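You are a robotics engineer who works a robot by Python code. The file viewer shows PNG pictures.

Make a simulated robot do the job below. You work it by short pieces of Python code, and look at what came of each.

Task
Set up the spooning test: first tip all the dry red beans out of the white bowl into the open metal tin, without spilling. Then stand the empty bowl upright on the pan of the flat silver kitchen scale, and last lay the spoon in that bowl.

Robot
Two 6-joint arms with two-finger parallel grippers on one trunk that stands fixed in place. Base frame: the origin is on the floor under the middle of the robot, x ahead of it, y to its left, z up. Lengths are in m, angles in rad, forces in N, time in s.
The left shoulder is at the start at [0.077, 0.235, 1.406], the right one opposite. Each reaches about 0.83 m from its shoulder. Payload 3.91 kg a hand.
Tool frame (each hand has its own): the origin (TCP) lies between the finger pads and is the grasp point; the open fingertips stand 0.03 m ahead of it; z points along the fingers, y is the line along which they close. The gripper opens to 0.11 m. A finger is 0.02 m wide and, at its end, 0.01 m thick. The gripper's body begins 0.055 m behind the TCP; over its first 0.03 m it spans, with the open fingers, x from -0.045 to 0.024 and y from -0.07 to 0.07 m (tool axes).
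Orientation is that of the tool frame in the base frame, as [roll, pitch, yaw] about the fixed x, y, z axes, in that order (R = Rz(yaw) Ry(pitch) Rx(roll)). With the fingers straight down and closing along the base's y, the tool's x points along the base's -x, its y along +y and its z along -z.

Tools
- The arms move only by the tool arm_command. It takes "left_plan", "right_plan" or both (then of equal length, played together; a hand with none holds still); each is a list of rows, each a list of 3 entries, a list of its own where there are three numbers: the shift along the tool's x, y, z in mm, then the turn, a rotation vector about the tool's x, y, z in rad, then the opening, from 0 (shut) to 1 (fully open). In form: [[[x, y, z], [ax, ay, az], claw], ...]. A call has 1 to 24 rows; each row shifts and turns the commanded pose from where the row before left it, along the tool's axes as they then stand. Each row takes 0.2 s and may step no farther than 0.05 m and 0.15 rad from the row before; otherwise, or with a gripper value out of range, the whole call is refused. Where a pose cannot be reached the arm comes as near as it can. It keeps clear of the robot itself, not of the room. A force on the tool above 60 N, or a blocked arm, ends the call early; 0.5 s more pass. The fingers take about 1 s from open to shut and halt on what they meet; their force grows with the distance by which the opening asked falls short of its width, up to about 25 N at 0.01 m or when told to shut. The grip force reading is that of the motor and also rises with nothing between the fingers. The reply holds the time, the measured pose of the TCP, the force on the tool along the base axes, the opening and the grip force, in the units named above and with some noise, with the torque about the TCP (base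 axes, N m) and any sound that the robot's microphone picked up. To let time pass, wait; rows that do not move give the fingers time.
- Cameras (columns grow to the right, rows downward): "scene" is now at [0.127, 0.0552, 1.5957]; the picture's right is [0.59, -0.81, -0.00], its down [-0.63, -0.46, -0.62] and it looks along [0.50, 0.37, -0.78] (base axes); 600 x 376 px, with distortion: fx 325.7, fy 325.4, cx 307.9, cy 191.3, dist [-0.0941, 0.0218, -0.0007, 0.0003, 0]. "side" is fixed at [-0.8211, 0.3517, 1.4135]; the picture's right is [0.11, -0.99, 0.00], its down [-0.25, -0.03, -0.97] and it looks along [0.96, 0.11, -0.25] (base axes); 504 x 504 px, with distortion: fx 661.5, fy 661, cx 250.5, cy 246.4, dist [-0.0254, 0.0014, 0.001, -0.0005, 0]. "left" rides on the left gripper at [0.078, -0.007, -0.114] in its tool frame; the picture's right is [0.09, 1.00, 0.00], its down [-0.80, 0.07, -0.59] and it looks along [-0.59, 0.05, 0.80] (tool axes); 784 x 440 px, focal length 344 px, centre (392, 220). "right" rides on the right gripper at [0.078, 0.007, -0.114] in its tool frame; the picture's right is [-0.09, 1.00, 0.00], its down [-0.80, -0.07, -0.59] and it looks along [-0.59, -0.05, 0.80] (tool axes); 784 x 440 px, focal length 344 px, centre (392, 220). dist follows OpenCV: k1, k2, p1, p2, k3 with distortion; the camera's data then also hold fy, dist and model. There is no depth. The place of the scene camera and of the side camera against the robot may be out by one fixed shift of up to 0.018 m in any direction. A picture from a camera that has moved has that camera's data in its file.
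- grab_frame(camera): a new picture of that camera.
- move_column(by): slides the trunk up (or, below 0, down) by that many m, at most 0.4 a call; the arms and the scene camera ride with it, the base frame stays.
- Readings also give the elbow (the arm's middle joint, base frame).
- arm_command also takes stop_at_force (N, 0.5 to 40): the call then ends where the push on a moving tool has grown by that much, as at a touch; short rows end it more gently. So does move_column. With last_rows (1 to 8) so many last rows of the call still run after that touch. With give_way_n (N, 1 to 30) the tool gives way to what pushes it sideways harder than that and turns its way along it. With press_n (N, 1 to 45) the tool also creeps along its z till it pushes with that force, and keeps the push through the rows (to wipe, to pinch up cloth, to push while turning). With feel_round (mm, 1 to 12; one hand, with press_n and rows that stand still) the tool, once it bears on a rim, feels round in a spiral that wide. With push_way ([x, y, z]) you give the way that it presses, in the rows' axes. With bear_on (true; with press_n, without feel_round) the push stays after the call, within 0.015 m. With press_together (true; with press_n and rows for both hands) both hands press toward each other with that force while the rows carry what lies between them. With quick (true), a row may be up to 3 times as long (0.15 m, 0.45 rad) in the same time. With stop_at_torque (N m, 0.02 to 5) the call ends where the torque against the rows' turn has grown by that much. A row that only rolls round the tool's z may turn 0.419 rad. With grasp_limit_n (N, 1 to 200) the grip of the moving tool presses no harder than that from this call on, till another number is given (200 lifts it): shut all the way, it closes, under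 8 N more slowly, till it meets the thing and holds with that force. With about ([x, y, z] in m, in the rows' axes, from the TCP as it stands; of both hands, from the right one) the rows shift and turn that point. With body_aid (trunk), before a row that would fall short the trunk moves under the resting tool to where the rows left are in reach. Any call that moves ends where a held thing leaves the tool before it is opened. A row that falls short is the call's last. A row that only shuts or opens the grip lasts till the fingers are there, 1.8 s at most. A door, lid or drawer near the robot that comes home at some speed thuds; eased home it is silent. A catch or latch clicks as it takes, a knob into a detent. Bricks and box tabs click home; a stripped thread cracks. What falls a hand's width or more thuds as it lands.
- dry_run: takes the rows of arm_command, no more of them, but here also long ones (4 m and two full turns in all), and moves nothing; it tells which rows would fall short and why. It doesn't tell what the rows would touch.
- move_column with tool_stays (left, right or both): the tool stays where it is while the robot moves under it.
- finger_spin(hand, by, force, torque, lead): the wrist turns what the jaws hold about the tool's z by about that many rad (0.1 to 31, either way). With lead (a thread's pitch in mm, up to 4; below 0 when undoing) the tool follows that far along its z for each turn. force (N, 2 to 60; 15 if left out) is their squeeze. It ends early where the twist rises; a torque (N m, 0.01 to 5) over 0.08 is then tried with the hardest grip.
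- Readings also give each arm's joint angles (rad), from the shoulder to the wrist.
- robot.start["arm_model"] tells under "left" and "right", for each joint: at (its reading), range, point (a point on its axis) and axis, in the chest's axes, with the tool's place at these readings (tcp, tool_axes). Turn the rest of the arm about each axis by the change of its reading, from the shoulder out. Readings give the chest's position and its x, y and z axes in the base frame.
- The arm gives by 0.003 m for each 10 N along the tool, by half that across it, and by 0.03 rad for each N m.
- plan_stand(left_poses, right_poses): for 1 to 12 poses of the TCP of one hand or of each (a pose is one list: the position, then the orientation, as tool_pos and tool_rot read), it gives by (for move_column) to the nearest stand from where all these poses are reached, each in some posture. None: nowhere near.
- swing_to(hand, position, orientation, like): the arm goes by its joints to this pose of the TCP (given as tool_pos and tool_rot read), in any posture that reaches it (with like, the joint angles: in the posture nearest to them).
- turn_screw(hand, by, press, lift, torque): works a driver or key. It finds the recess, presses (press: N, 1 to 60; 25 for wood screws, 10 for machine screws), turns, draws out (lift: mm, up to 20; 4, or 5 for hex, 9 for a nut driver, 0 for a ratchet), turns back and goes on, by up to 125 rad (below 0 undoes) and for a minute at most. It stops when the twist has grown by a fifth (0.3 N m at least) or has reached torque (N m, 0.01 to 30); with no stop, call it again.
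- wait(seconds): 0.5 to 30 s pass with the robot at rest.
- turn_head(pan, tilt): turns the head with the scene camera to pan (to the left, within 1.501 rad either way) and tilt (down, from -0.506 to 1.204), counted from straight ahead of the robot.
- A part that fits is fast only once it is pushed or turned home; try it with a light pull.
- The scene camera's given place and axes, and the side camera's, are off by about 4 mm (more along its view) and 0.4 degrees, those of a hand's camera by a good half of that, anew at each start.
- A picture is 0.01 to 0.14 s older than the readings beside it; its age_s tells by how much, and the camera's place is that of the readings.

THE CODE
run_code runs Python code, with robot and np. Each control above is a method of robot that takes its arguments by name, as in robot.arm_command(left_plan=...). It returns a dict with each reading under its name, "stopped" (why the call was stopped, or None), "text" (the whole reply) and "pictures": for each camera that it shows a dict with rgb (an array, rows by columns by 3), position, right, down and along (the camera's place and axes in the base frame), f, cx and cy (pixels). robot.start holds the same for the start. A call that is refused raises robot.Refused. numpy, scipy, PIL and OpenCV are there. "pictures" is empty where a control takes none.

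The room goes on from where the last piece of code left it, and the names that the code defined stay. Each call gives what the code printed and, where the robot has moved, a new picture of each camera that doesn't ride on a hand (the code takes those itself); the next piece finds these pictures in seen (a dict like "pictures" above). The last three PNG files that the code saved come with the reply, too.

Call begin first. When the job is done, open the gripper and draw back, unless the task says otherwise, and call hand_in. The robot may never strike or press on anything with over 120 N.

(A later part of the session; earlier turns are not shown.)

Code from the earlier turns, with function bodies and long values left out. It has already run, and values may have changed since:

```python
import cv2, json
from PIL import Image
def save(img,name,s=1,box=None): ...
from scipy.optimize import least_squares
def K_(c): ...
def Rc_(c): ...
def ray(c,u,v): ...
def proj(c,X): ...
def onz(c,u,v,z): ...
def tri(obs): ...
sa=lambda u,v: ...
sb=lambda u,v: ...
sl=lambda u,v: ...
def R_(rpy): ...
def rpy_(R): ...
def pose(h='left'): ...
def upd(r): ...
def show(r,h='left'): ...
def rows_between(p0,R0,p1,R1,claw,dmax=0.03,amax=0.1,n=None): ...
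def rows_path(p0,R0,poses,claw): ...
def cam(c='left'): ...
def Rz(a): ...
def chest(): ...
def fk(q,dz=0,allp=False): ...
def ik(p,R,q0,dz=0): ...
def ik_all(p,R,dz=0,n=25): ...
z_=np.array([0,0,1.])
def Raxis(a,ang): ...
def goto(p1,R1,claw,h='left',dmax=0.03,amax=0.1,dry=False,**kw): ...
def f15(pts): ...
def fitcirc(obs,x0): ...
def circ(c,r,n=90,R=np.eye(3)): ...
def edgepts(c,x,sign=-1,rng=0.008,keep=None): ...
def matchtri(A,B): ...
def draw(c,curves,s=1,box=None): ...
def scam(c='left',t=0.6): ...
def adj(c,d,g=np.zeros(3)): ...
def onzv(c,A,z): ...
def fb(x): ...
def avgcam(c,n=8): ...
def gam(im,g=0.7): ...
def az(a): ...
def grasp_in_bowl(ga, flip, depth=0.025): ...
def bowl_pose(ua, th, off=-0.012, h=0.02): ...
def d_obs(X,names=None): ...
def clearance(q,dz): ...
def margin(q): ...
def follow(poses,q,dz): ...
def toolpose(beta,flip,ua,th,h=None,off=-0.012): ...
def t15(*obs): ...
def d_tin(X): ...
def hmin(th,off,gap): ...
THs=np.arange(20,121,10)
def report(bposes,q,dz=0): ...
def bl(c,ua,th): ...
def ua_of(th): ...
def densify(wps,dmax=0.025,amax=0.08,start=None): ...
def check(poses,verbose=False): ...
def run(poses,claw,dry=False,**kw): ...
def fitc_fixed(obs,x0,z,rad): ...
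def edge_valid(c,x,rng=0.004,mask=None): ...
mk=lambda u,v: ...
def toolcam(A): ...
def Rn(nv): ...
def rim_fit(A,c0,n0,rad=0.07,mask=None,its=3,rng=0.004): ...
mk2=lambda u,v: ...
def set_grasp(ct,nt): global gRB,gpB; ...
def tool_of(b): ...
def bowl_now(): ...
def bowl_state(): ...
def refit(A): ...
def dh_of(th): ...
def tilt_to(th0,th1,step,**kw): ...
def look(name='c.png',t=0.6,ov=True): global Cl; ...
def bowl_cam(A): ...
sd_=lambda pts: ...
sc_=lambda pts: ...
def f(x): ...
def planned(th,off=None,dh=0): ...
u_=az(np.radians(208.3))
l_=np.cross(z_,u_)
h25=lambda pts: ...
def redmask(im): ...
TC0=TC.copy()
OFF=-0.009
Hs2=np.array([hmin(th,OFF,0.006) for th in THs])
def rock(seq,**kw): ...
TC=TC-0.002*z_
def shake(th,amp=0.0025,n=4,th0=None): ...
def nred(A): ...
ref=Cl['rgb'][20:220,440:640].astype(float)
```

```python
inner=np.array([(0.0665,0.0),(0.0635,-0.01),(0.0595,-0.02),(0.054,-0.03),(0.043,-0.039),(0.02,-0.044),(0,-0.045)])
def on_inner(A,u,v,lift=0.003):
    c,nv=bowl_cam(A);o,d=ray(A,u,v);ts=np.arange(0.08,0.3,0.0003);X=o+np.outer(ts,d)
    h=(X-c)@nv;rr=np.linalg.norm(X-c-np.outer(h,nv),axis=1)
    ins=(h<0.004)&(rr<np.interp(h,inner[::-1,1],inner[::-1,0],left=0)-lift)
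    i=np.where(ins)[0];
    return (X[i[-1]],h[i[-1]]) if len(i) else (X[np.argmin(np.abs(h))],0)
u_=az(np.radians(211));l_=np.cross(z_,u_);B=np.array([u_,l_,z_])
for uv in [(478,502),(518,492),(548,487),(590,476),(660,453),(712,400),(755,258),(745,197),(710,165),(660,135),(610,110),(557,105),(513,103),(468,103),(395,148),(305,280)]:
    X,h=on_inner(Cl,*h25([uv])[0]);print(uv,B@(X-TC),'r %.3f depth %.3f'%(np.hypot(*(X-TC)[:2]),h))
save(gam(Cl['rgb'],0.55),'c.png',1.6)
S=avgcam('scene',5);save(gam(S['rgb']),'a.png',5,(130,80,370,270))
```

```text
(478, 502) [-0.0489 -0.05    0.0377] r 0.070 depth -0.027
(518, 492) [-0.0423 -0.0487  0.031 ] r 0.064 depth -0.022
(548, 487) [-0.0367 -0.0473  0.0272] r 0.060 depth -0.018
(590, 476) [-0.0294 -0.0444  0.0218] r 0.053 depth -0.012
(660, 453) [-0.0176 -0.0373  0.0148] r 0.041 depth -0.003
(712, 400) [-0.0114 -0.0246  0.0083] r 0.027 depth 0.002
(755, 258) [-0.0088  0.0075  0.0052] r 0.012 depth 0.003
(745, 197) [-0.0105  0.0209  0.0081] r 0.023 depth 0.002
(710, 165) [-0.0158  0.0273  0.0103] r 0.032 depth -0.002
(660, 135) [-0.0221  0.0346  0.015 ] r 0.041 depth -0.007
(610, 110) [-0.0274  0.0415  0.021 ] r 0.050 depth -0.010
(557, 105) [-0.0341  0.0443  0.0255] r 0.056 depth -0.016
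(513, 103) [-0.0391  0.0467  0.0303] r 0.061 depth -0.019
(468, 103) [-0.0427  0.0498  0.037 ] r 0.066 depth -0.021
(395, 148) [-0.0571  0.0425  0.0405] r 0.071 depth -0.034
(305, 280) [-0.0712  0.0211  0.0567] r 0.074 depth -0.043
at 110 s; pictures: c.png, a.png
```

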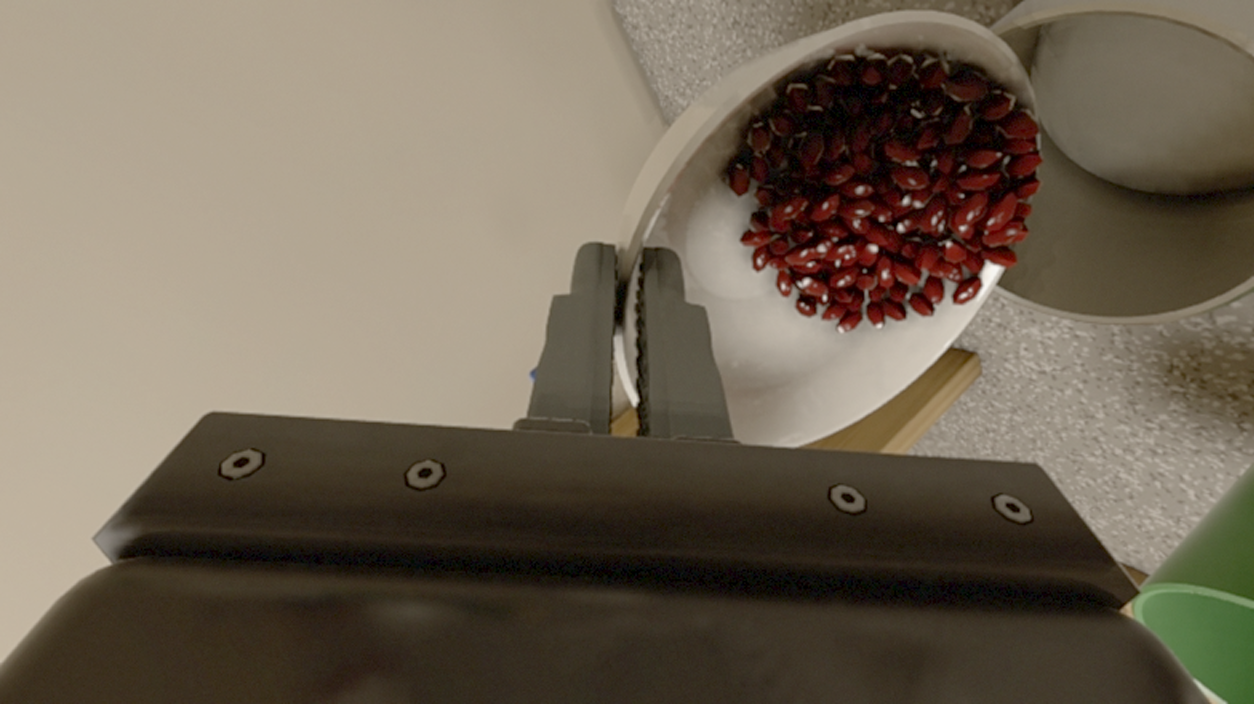

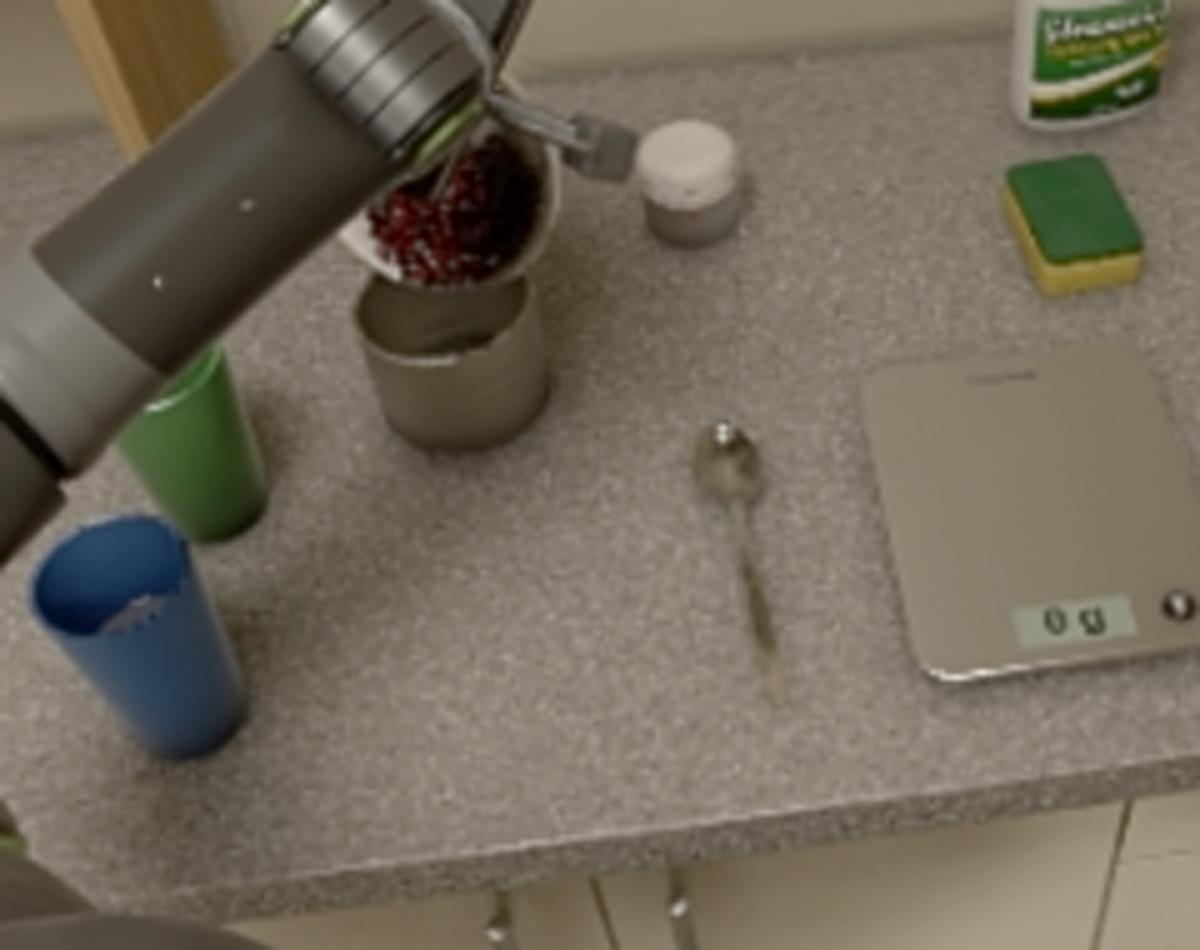

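```python
TC=TC-0.001*l_
OFF=-0.003
Hs2=np.array([hmin(th,OFF,0.0065) for th in THs]);print(Hs2)
r=run(densify([tool_of(planned(74))],dmax=0.0008),0);bowl_state()
r=shake(75,th0=74)
look('b.png',ov=False)
r=shake(76.5,th0=75)
look(ov=False)
```

```text
[ 0.0375  0.03    0.023   0.0155  0.0085  0.001  -0.0065 -0.009  -0.009  -0.008  -0.0065]
model: err 0.0000 margin 1.03 clear (np.float64(0.10047954931368216), 'green', 8) [ 0.1879  0.8963  0.      1.482   0.2037 -0.9639  1.9016] 7
t 111.7 stop None pos [0.5657, 0.6312, 1.1153] rot [-2.236, 0.438, -1.186] F [-0.5, -0.7, -2.8] T [-0.1, 0.01, 0.01] w 0.0059 g 25.2 q [0.173, 0.911, 0.0, 1.511, 0.206, -0.979, 1.916]
tilt 74.0 ua 211.0 roll -0.3 lip along -0.0050 side -0.0011 h -0.0004 gap 0.0073
model: err 0.0000 margin 1.01 clear (np.float64(0.09802980851205567), 'green', 8) [ 0.1762  0.8929  0.      1.4939  0.1778 -0.9555  1.9258] 19
t 115.6 stop None pos [0.5609, 0.6281, 1.1138] rot [-2.225, 0.433, -1.18] F [-0.4, -1.4, -3.5] T [-0.1, -0.03, 0.02] w 0.0059 g 25.2 q [0.152, 0.913, 0.0, 1.529, 0.194, -0.969, 1.941]
t 116.2 stop None pos [0.5611, 0.6282, 1.1138] rot [-2.225, 0.433, -1.18] F [-0.3, 0.6, -3.3] T [-0.1, 0.02, 0.01] w 0.0059 g 25.0 q [0.154, 0.913, 0.0, 1.529, 0.194, -0.969, 1.941]
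tilt 74.5 ua 211.1 roll 0.1 lip along -0.0006 side -0.0001 h -0.0023 gap 0.0081
model: err 0.0000 margin 0.99 clear (np.float64(0.0953694024143555), 'green', 8) [ 0.1594  0.8868  0.      1.5103  0.1373 -0.9433  1.9619] 19
t 120.4 stop None pos [0.5584, 0.6278, 1.1125] rot [-2.184, 0.437, -1.157] F [0.5, 0.3, -2.2] T [-0.1, 0.02, 0.01] w 0.0059 g 24.8 q [0.134, 0.902, 0.0, 1.545, 0.138, -0.948, 1.983]
t 121.0 stop None pos [0.5583, 0.6277, 1.1127] rot [-2.184, 0.437, -1.157] F [1.0, 0.8, -4.0] T [-0.12, 0.02, 0.01] w 0.0059 g 25.0 q [0.134, 0.902, 0.0, 1.545, 0.138, -0.948, 1.983]
tilt 76.6 ua 211.4 roll 0.1 lip along -0.0027 side -0.0008 h -0.0045 gap 0.0063
at 121 s; pictures: scene, side, b.png, c.png, a.png
```

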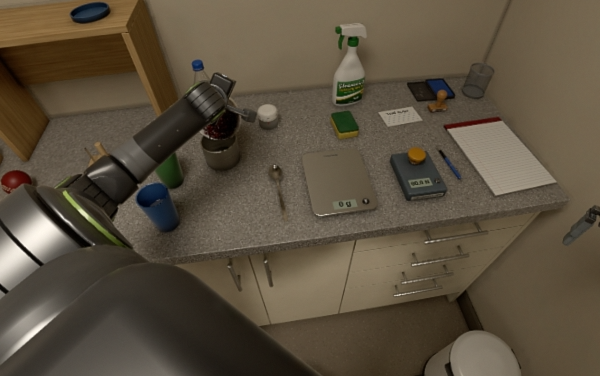

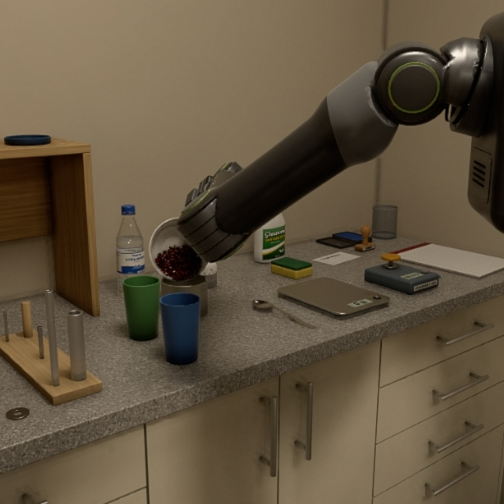

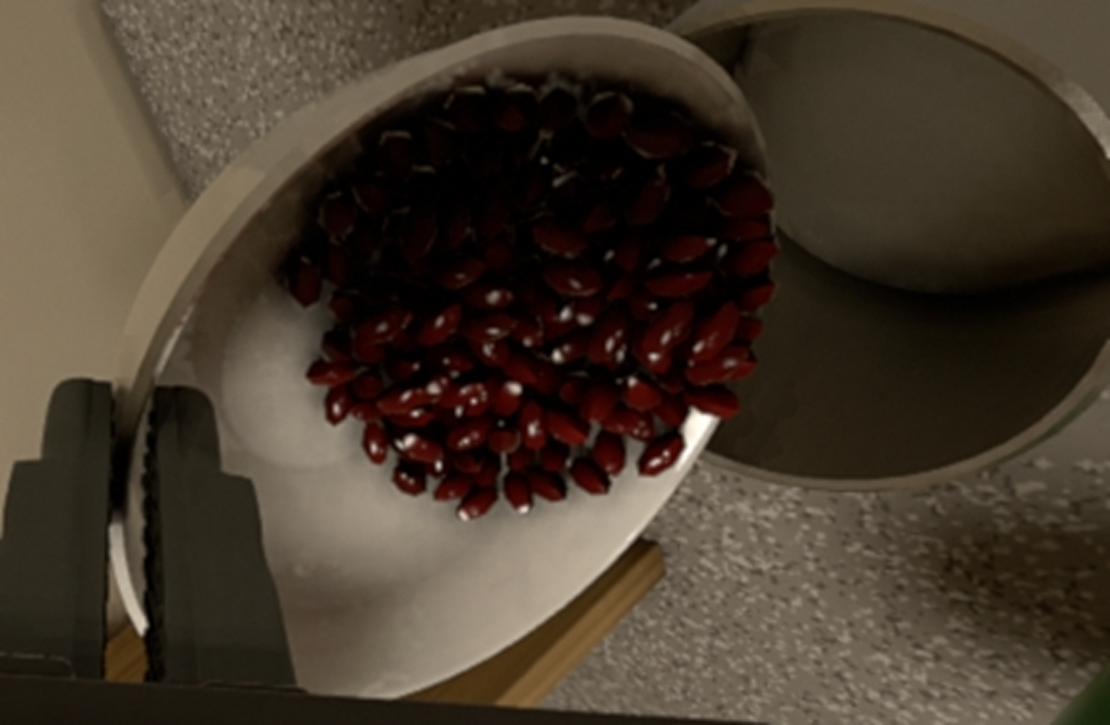

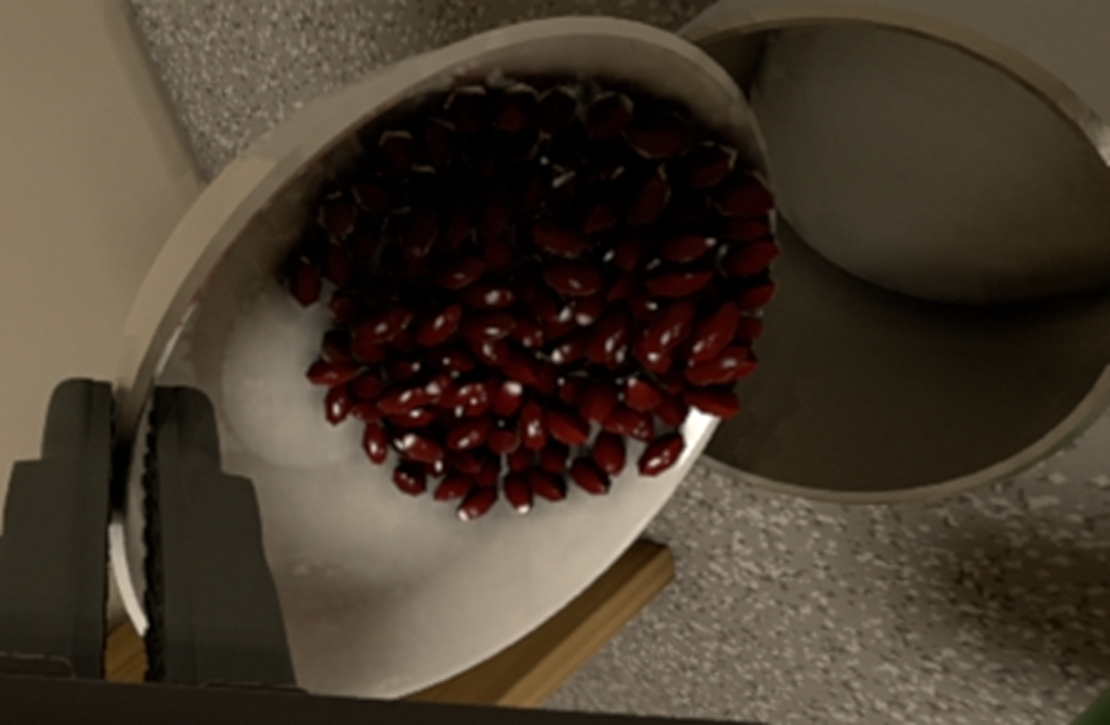

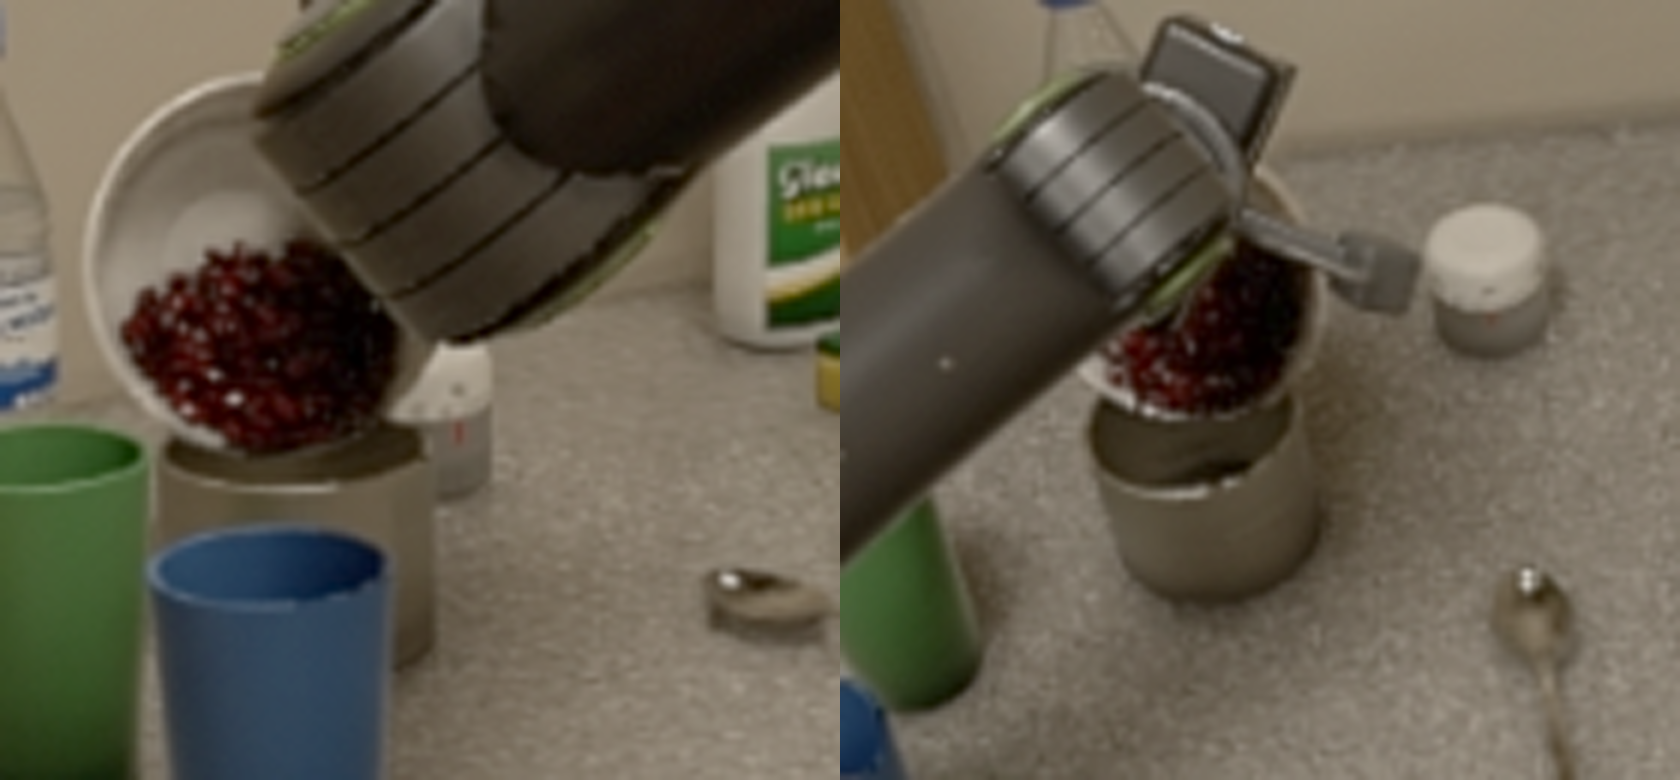

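```python
def changed(ref,c):
    a=redmask(ref['rgb'][60:230,420:660]);b=redmask(c['rgb'][60:230,420:660]);return (a^b).sum(),b.sum()
OFF=-0.005;Hs2=np.array([hmin(th,OFF,0.008) for th in THs])
ref=Cl
for amp in (0.004,0.006,0.008):
    r=shake(76.5,amp=amp,n=3);c=scam();ch=changed(ref,c);print(amp,ch)
    if ch[0]>2200: break
look(ov=False)
```

```text
model: err 0.0000 margin 0.99 clear (np.float64(0.09778317818582775), 'green', 8) [ 0.1661  0.8905  0.      1.507   0.1435 -0.946   1.9571] 9
t 123.3 stop None pos [0.562, 0.6276, 1.1153] rot [-2.183, 0.441, -1.151] F [-0.8, -0.3, -3.2] T [-0.09, 0.03, 0.03] w 0.0059 g 24.9 q [0.15, 0.899, 0.0, 1.539, 0.136, -0.96, 1.977]
0.004 (np.int64(1135), np.int64(14373))
model: err 0.0000 margin 0.98 clear (np.float64(0.09735644376482504), 'green', 8) [ 0.1661  0.8905  0.      1.507   0.1435 -0.946   1.9571] 9
t 125.8 stop None pos [0.5615, 0.6291, 1.1174] rot [-2.183, 0.441, -1.151] F [-0.4, 0.7, -3.0] T [-0.13, 0.0, 0.01] w 0.0058 g 24.9 q [0.147, 0.902, 0.0, 1.538, 0.14, -0.956, 1.977]
0.006 (np.int64(5938), np.int64(15188))
t 127.0 stop None pos [0.562, 0.6291, 1.1172] rot [-2.183, 0.441, -1.151] F [0.2, -0.2, -2.8] T [-0.12, 0.0, 0.0] w 0.0055 g 24.7 q [0.148, 0.902, 0.0, 1.538, 0.14, -0.956, 1.977]
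tilt 76.7 ua 211.7 roll -0.1 lip along -0.0066 side -0.0004 h 0.0001 gap 0.0085
at 127 s; pictures: scene, side, c.png, a.png
```

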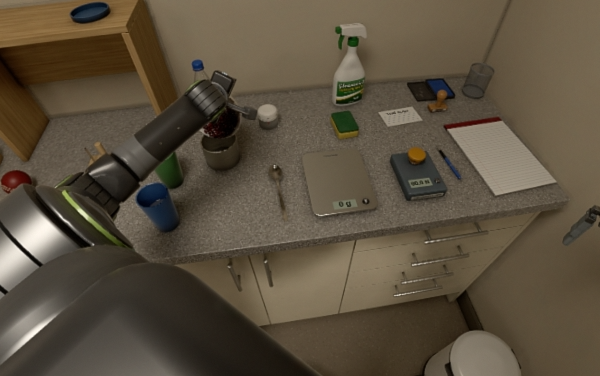

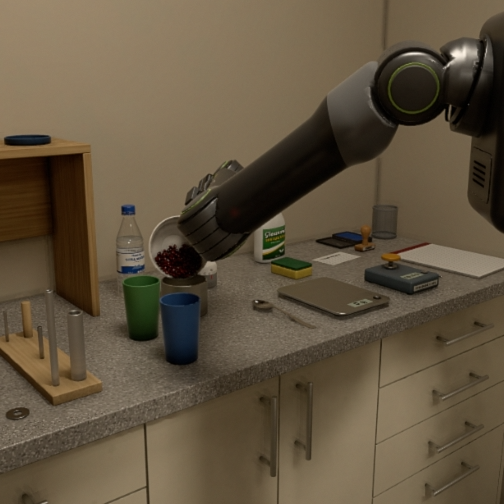

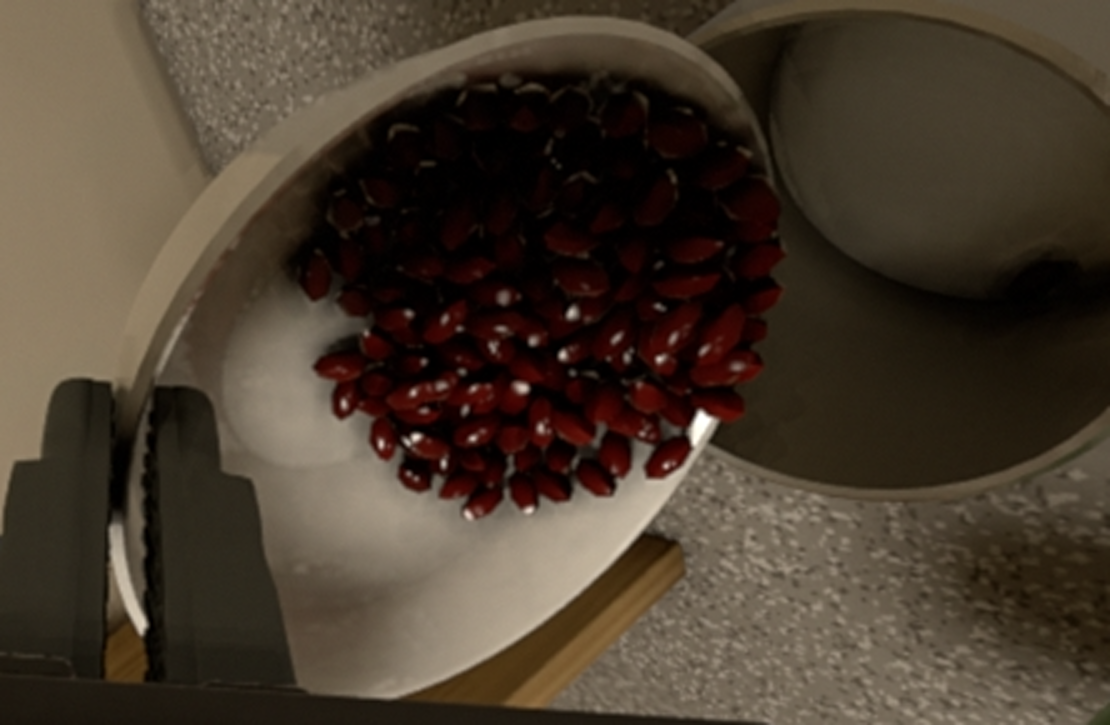

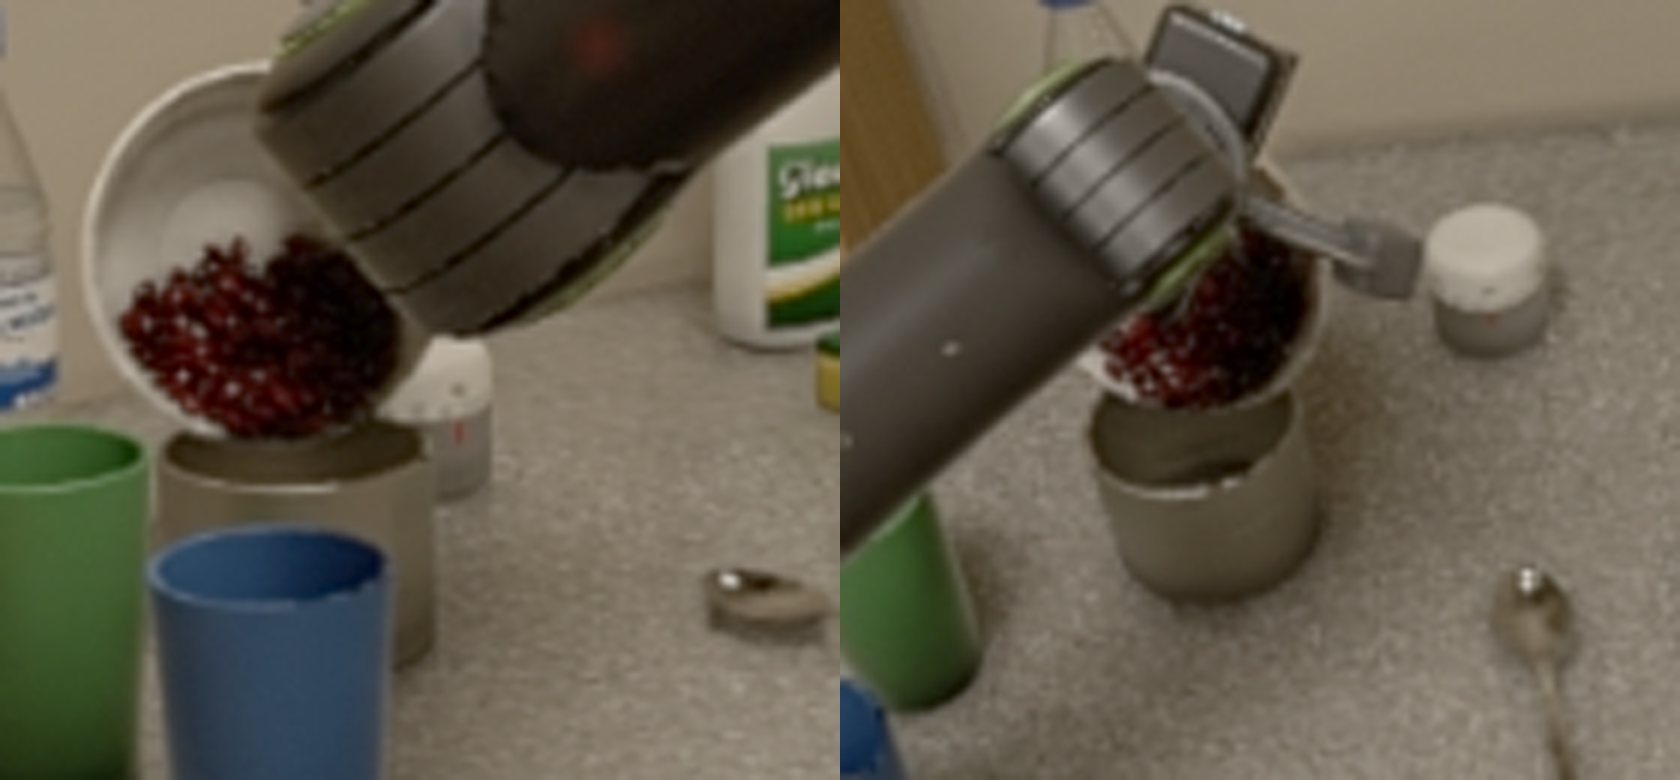

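```python
TC=TC+0.003*l_
def shake_ramp(th0,th1,amp=0.006,n=6):
    seq=[];ths=np.linspace(th0,th1,2*n)
    for i,t in enumerate(ths):
        b=planned(t);u=az(np.radians(ua_of(t)));seq.append(tool_of((b[0]+u*amp*(1 if i%2==0 else -1),b[1])))
    seq+=[tool_of(planned(th1))]*2
    return run(seq,0)
r=run(densify([tool_of(planned(76.5))],dmax=0.001),0);bowl_state()
r=shake_ramp(76.5,78.5);look('b.png',ov=False)
r=shake_ramp(78.5,80);look(ov=False)
```

```text
model: err 0.0000 margin 1.00 clear (np.float64(0.0998950347111268), 'green', 8) [ 0.1708  0.8837  0.      1.5091  0.1376 -0.9522  1.9553] 4
t 128.2 stop None pos [0.5626, 0.6258, 1.115] rot [-2.187, 0.437, -1.154] F [0.8, 0.5, -2.0] T [-0.12, 0.03, 0.02] w 0.0055 g 25.0 q [0.15, 0.895, 0.0, 1.543, 0.138, -0.965, 1.976]
tilt 76.5 ua 211.7 roll 0.1 lip along -0.0049 side 0.0002 h -0.0021 gap 0.0074
model: err 0.0000 margin 0.96 clear (np.float64(0.09593585878461512), 'green', 8) [ 0.149   0.8747  0.      1.53    0.0819 -0.9371  2.003 ] 14
t 131.3 stop None pos [0.5593, 0.6218, 1.1159] rot [-2.153, 0.443, -1.136] F [0.5, 1.0, -2.4] T [-0.11, 0.04, 0.03] w 0.0055 g 24.8 q [0.133, 0.887, 0.0, 1.566, 0.087, -0.956, 2.014]
t 131.9 stop None pos [0.5593, 0.6225, 1.1156] rot [-2.153, 0.443, -1.136] F [-0.8, 0.4, -3.0] T [-0.1, 0.0, 0.01] w 0.0055 g 24.8 q [0.133, 0.887, 0.0, 1.566, 0.087, -0.956, 2.014]
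tilt 78.2 ua 211.9 roll 0.0 lip along -0.0043 side 0.0011 h -0.0021 gap 0.0084
model: err 0.0000 margin 0.95 clear (np.float64(0.09341379500291874), 'green', 8) [ 0.1338  0.8667  0.      1.5435  0.0383 -0.9261  2.0384] 14
t 135.0 stop None pos [0.5538, 0.6219, 1.1158] rot [-2.12, 0.446, -1.11] F [-0.2, -1.0, -3.4] T [-0.14, 0.04, -0.05] w 0.0056 g 24.9 q [0.108, 0.885, 0.0, 1.58, 0.04, -0.937, 2.061]
t 135.6 stop None pos [0.5543, 0.6218, 1.1156] rot [-2.12, 0.446, -1.11] F [-0.5, 0.8, -3.2] T [-0.11, -0.01, -0.02] w 0.0056 g 25.5 q [0.11, 0.883, 0.0, 1.58, 0.04, -0.937, 2.059]
tilt 80.0 ua 212.5 roll 0.0 lip along -0.0033 side -0.0007 h -0.0027 gap 0.0094
at 136 s; pictures: scene, side, b.png, c.png, a.png
```

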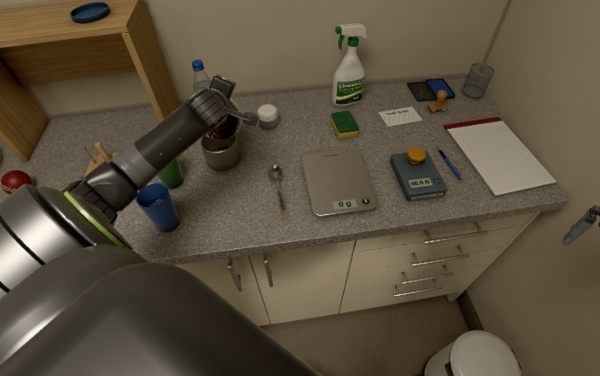

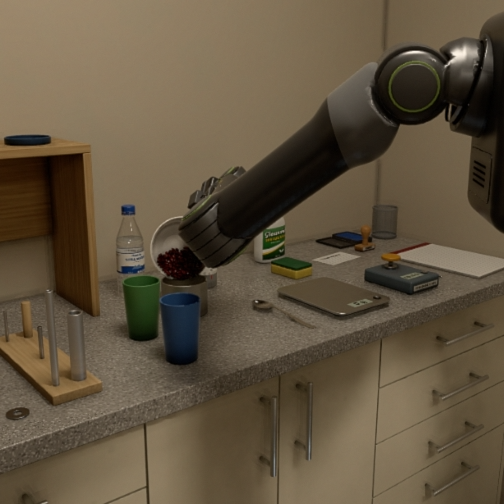

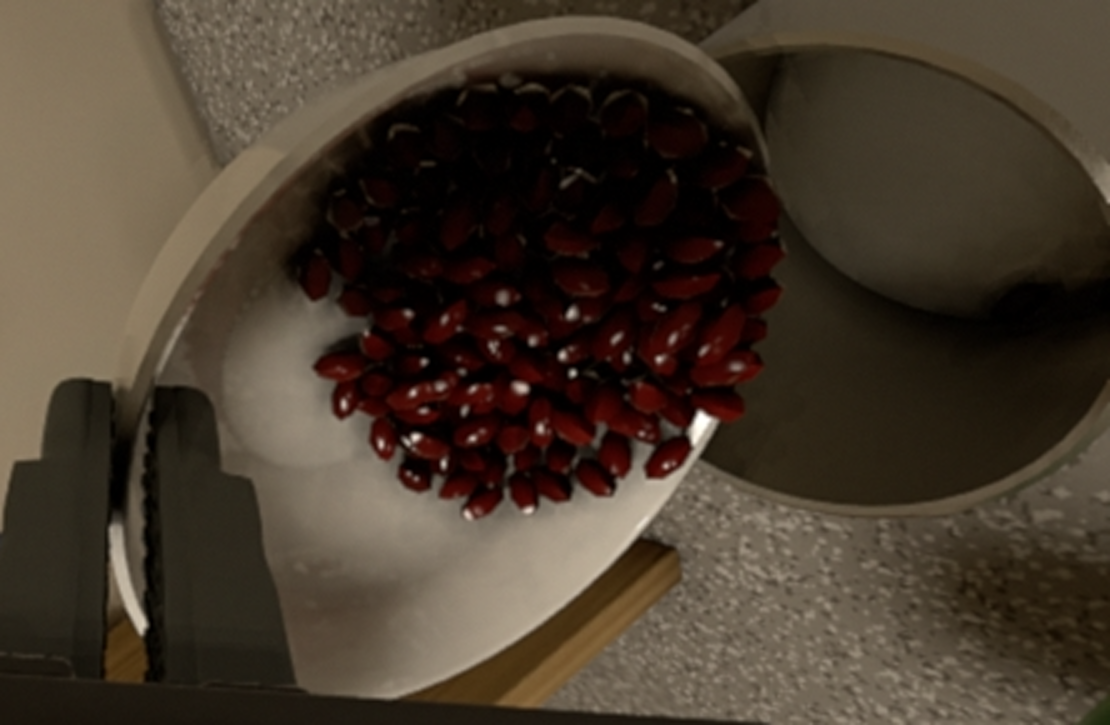

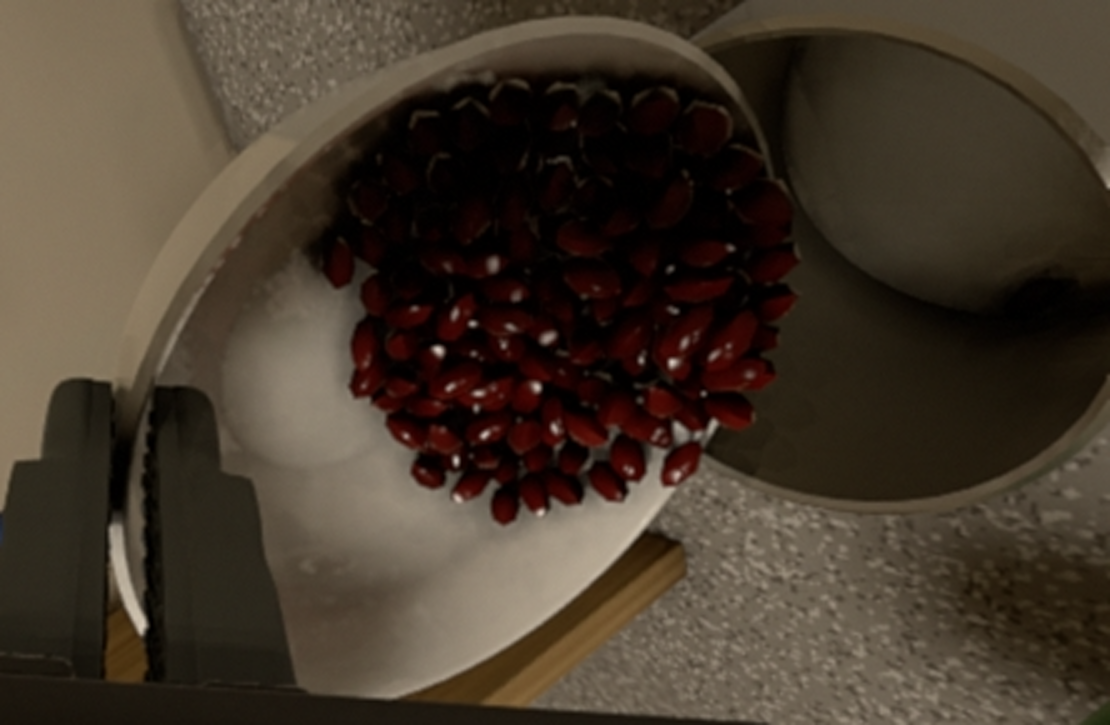

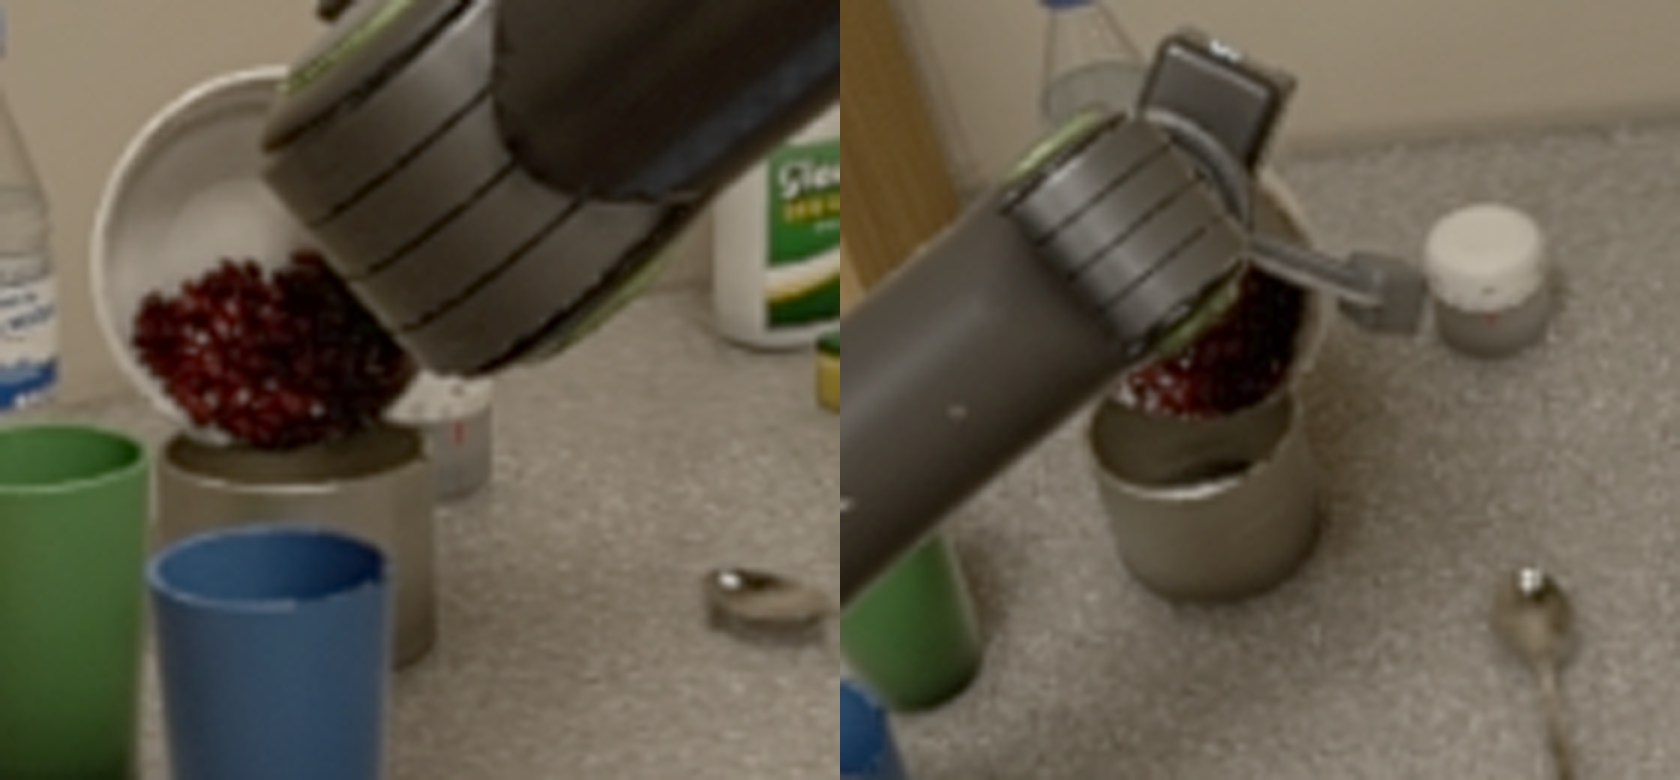

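```python
OFF=-0.003;Hs2=np.array([hmin(th,OFF,0.006) for th in THs])
r=shake_ramp(80,81.5,amp=0.0065);look('b.png',ov=False)
r=shake_ramp(81.5,83,amp=0.0065);look(ov=False)
```

```text
model: err 0.0000 margin 0.91 clear (np.float64(0.08837616593100808), 'green', 8) [ 0.1128  0.8534  0.      1.5587 -0.0142 -0.9133  2.0786] 14
t 138.8 stop None pos [0.5513, 0.6192, 1.1112] rot [-2.091, 0.446, -1.094] F [0.2, 0.3, -3.0] T [-0.12, 0.0, -0.02] w 0.0056 g 25.3 q [0.096, 0.866, 0.0, 1.587, -0.01, -0.923, 2.093]
t 139.4 stop None pos [0.5518, 0.6192, 1.1112] rot [-2.091, 0.446, -1.094] F [-0.1, 0.2, -2.7] T [-0.11, -0.02, -0.01] w 0.0056 g 25.1 q [0.096, 0.866, 0.0, 1.585, -0.01, -0.923, 2.093]
tilt 81.5 ua 212.7 roll 0.2 lip along -0.0032 side 0.0006 h -0.0075 gap 0.0064
model: err 0.0000 margin 0.88 clear (np.float64(0.08659807386284264), 'green', 8) [ 0.0993  0.8444  0.      1.571  -0.0599 -0.9049  2.1136] 14
t 142.4 stop None pos [0.5483, 0.6181, 1.1111] rot [-2.063, 0.455, -1.074] F [-0.5, 0.2, -3.1] T [-0.12, 0.06, -0.02] w 0.0059 g 25.1 q [0.082, 0.855, 0.0, 1.6, -0.061, -0.92, 2.124]
t 143.0 stop None pos [0.5482, 0.6189, 1.1116] rot [-2.063, 0.455, -1.074] F [-0.3, 0.2, -3.2] T [-0.12, 0.02, 0.0] w 0.0059 g 24.8 q [0.084, 0.857, 0.0, 1.599, -0.059, -0.92, 2.124]
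tilt 82.9 ua 213.2 roll -0.2 lip along -0.0032 side -0.0019 h -0.0072 gap 0.0067
at 143 s; pictures: scene, side, b.png, c.png, a.png
```

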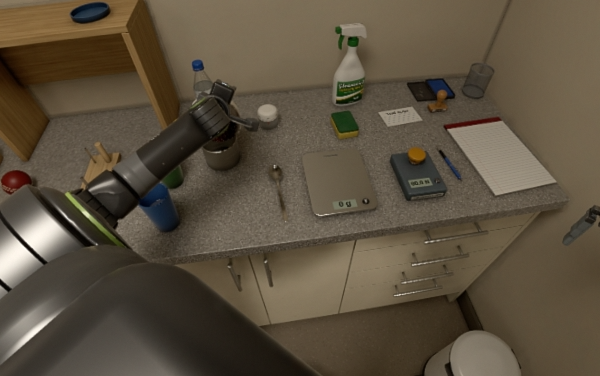

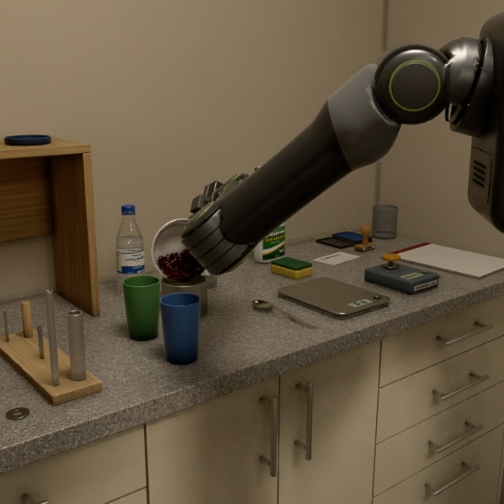

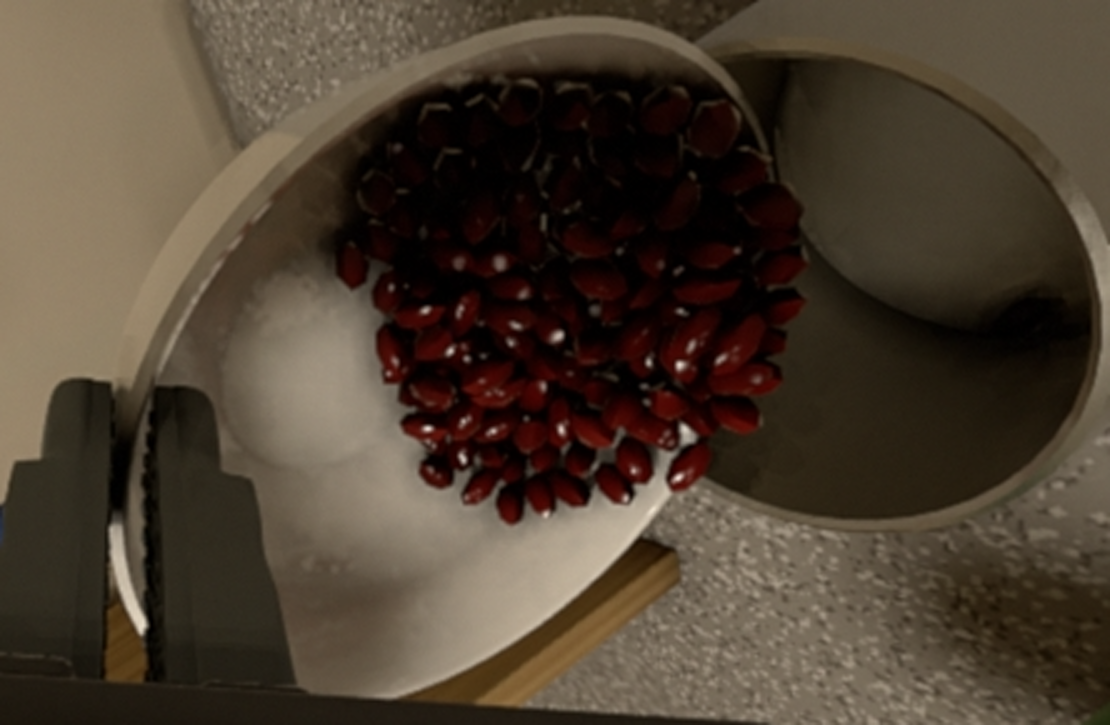

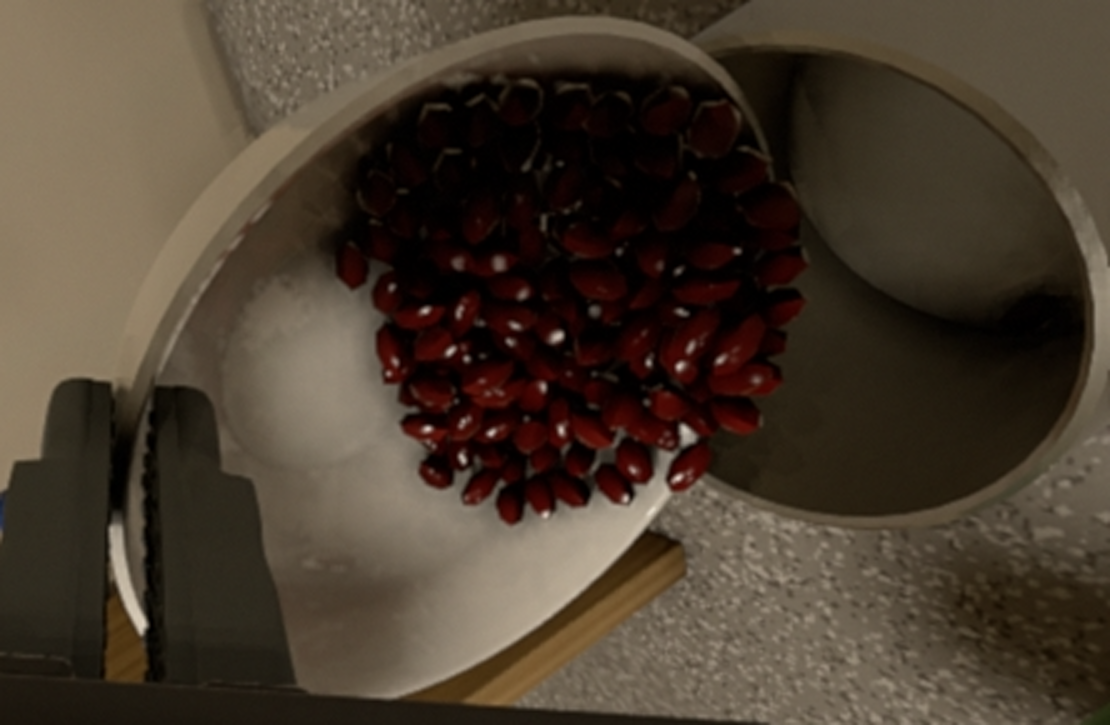

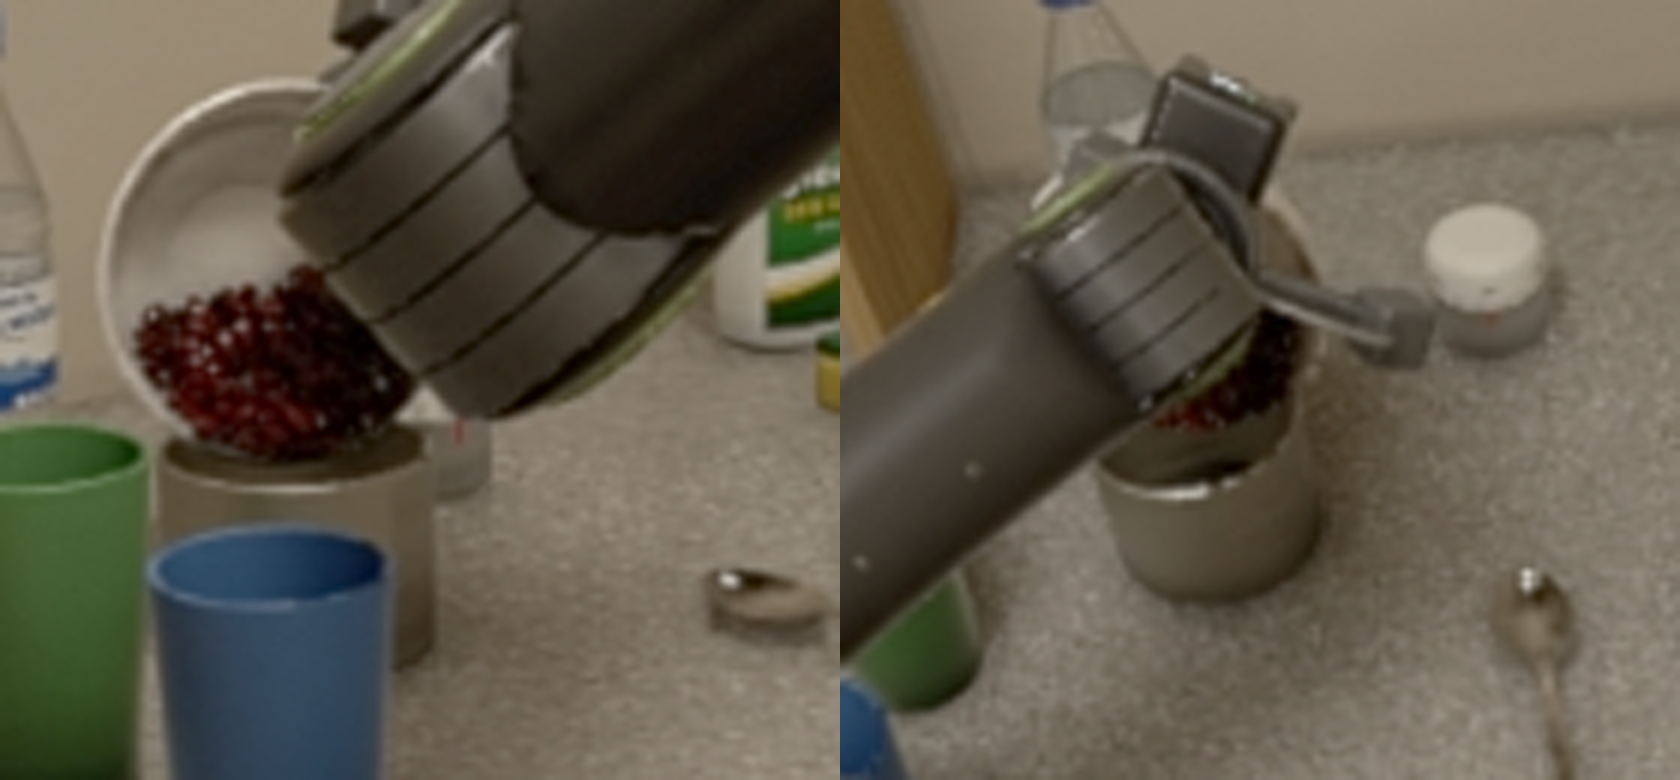

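```python
u_=az(np.radians(213.2));l_=np.cross(z_,u_);B=np.array([u_,l_,z_])
tp=h25([(715,36),(780,31),(850,40),(920,65),(990,113),(1050,175),(1092,250),(1109,330),(1090,415),(1040,470),(970,512),(890,528),(810,525),(740,505),(705,485)])
xx,sd=fitcirc([(Cl,tp)],np.r_[TC,.0495]) if False else (None,None)
def ft(x): return [np.hypot(*(onz(Cl,u,v,x[2])[:2]-x[:2]))-0.0495 for u,v in tp]
st=least_squares(ft,TC);print('tin by hand cam',st.x,np.std(st.fun),B@(st.x-TC))
cH,nH=bowl_cam(Cl);bp,bR=bowl_now();print('bowl-tin by hand cam',B@(cH-st.x),'model',B@(bp-TC))
pb=sd_([(98,275),(110,200),(150,132),(215,90),(290,77),(110,350),(140,402),(175,432)]);pt=sd_([(156,455),(435,455),(400,481),(300,493),(200,484),(415,432)])
def f(x):
    out=[]
    for pts,X in((pb,circ(cH+x[0]*l_+x[1]*z_,.07,1500,Rn(nH))),(pt,circ(st.x,.0497,1500))):
        uv=proj(seen['side'],X)+x[2:4];out+=[np.linalg.norm(uv-p,axis=1).min() for p in pts]
    return out
s=least_squares(f,[0,0,-4,0],x_scale=[.001,.001,1,1]);print('side corr (l,z)',s.x,np.sqrt(np.mean(np.square(s.fun))))
for uv in [(510,503),(541,494),(571,488),(615,483),(688,467),(735,413),(772,205),(742,168),(714,128),(666,110),(610,110),(570,105),(520,100)]:
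    X,h=on_inner(Cl,*h25([uv])[0]);print(uv,B@(X-st.x),'r %.3f depth %.3f'%(np.hypot(*(X-st.x)[:2]),h))
Image.fromarray(draw(Cl,[circ(st.x,.0495),circ(cH,.07,R=Rn(nH))],2.5,(340,0,784,290))).save('c.png')
```

```text
tin by hand cam [0.5222 0.6364 0.9897] 0.0003742272920096213 [-0.0003 -0.0011  0.0033]
bowl-tin by hand cam [-0.0139  0.0004  0.0591] model [-0.0118 -0.0017  0.0622]
side corr (l,z) [ 0.0012  0.0058 -6.5697 -0.045 ] 0.2809229640369354
(510, 503) [-0.032  -0.0487  0.031 ] r 0.058 depth -0.021
(541, 494) [-0.0277 -0.0471  0.0253] r 0.055 depth -0.018
(571, 488) [-0.0229 -0.0455  0.0208] r 0.051 depth -0.014
(615, 483) [-0.0154 -0.0431  0.0154] r 0.046 depth -0.007
(688, 467) [-0.0069 -0.042   0.0033] r 0.043 depth 0.000
(735, 413) [-0.0055 -0.033  -0.0078] r 0.033 depth 0.000
(772, 205) [-0.0054  0.0154 -0.0092] r 0.016 depth 0.000
(742, 168) [-0.003   0.0296  0.0037] r 0.030 depth 0.004
(714, 128) [-0.0044  0.039   0.0095] r 0.039 depth 0.003
(666, 110) [-0.0104  0.0429  0.013 ] r 0.044 depth -0.002
(610, 110) [-0.0188  0.0431  0.0156] r 0.047 depth -0.010
(570, 105) [-0.0231  0.0455  0.0198] r 0.051 depth -0.014
(520, 100) [-0.0273  0.049   0.0264] r 0.056 depth -0.017
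at 143 s; pictures: c.png
```

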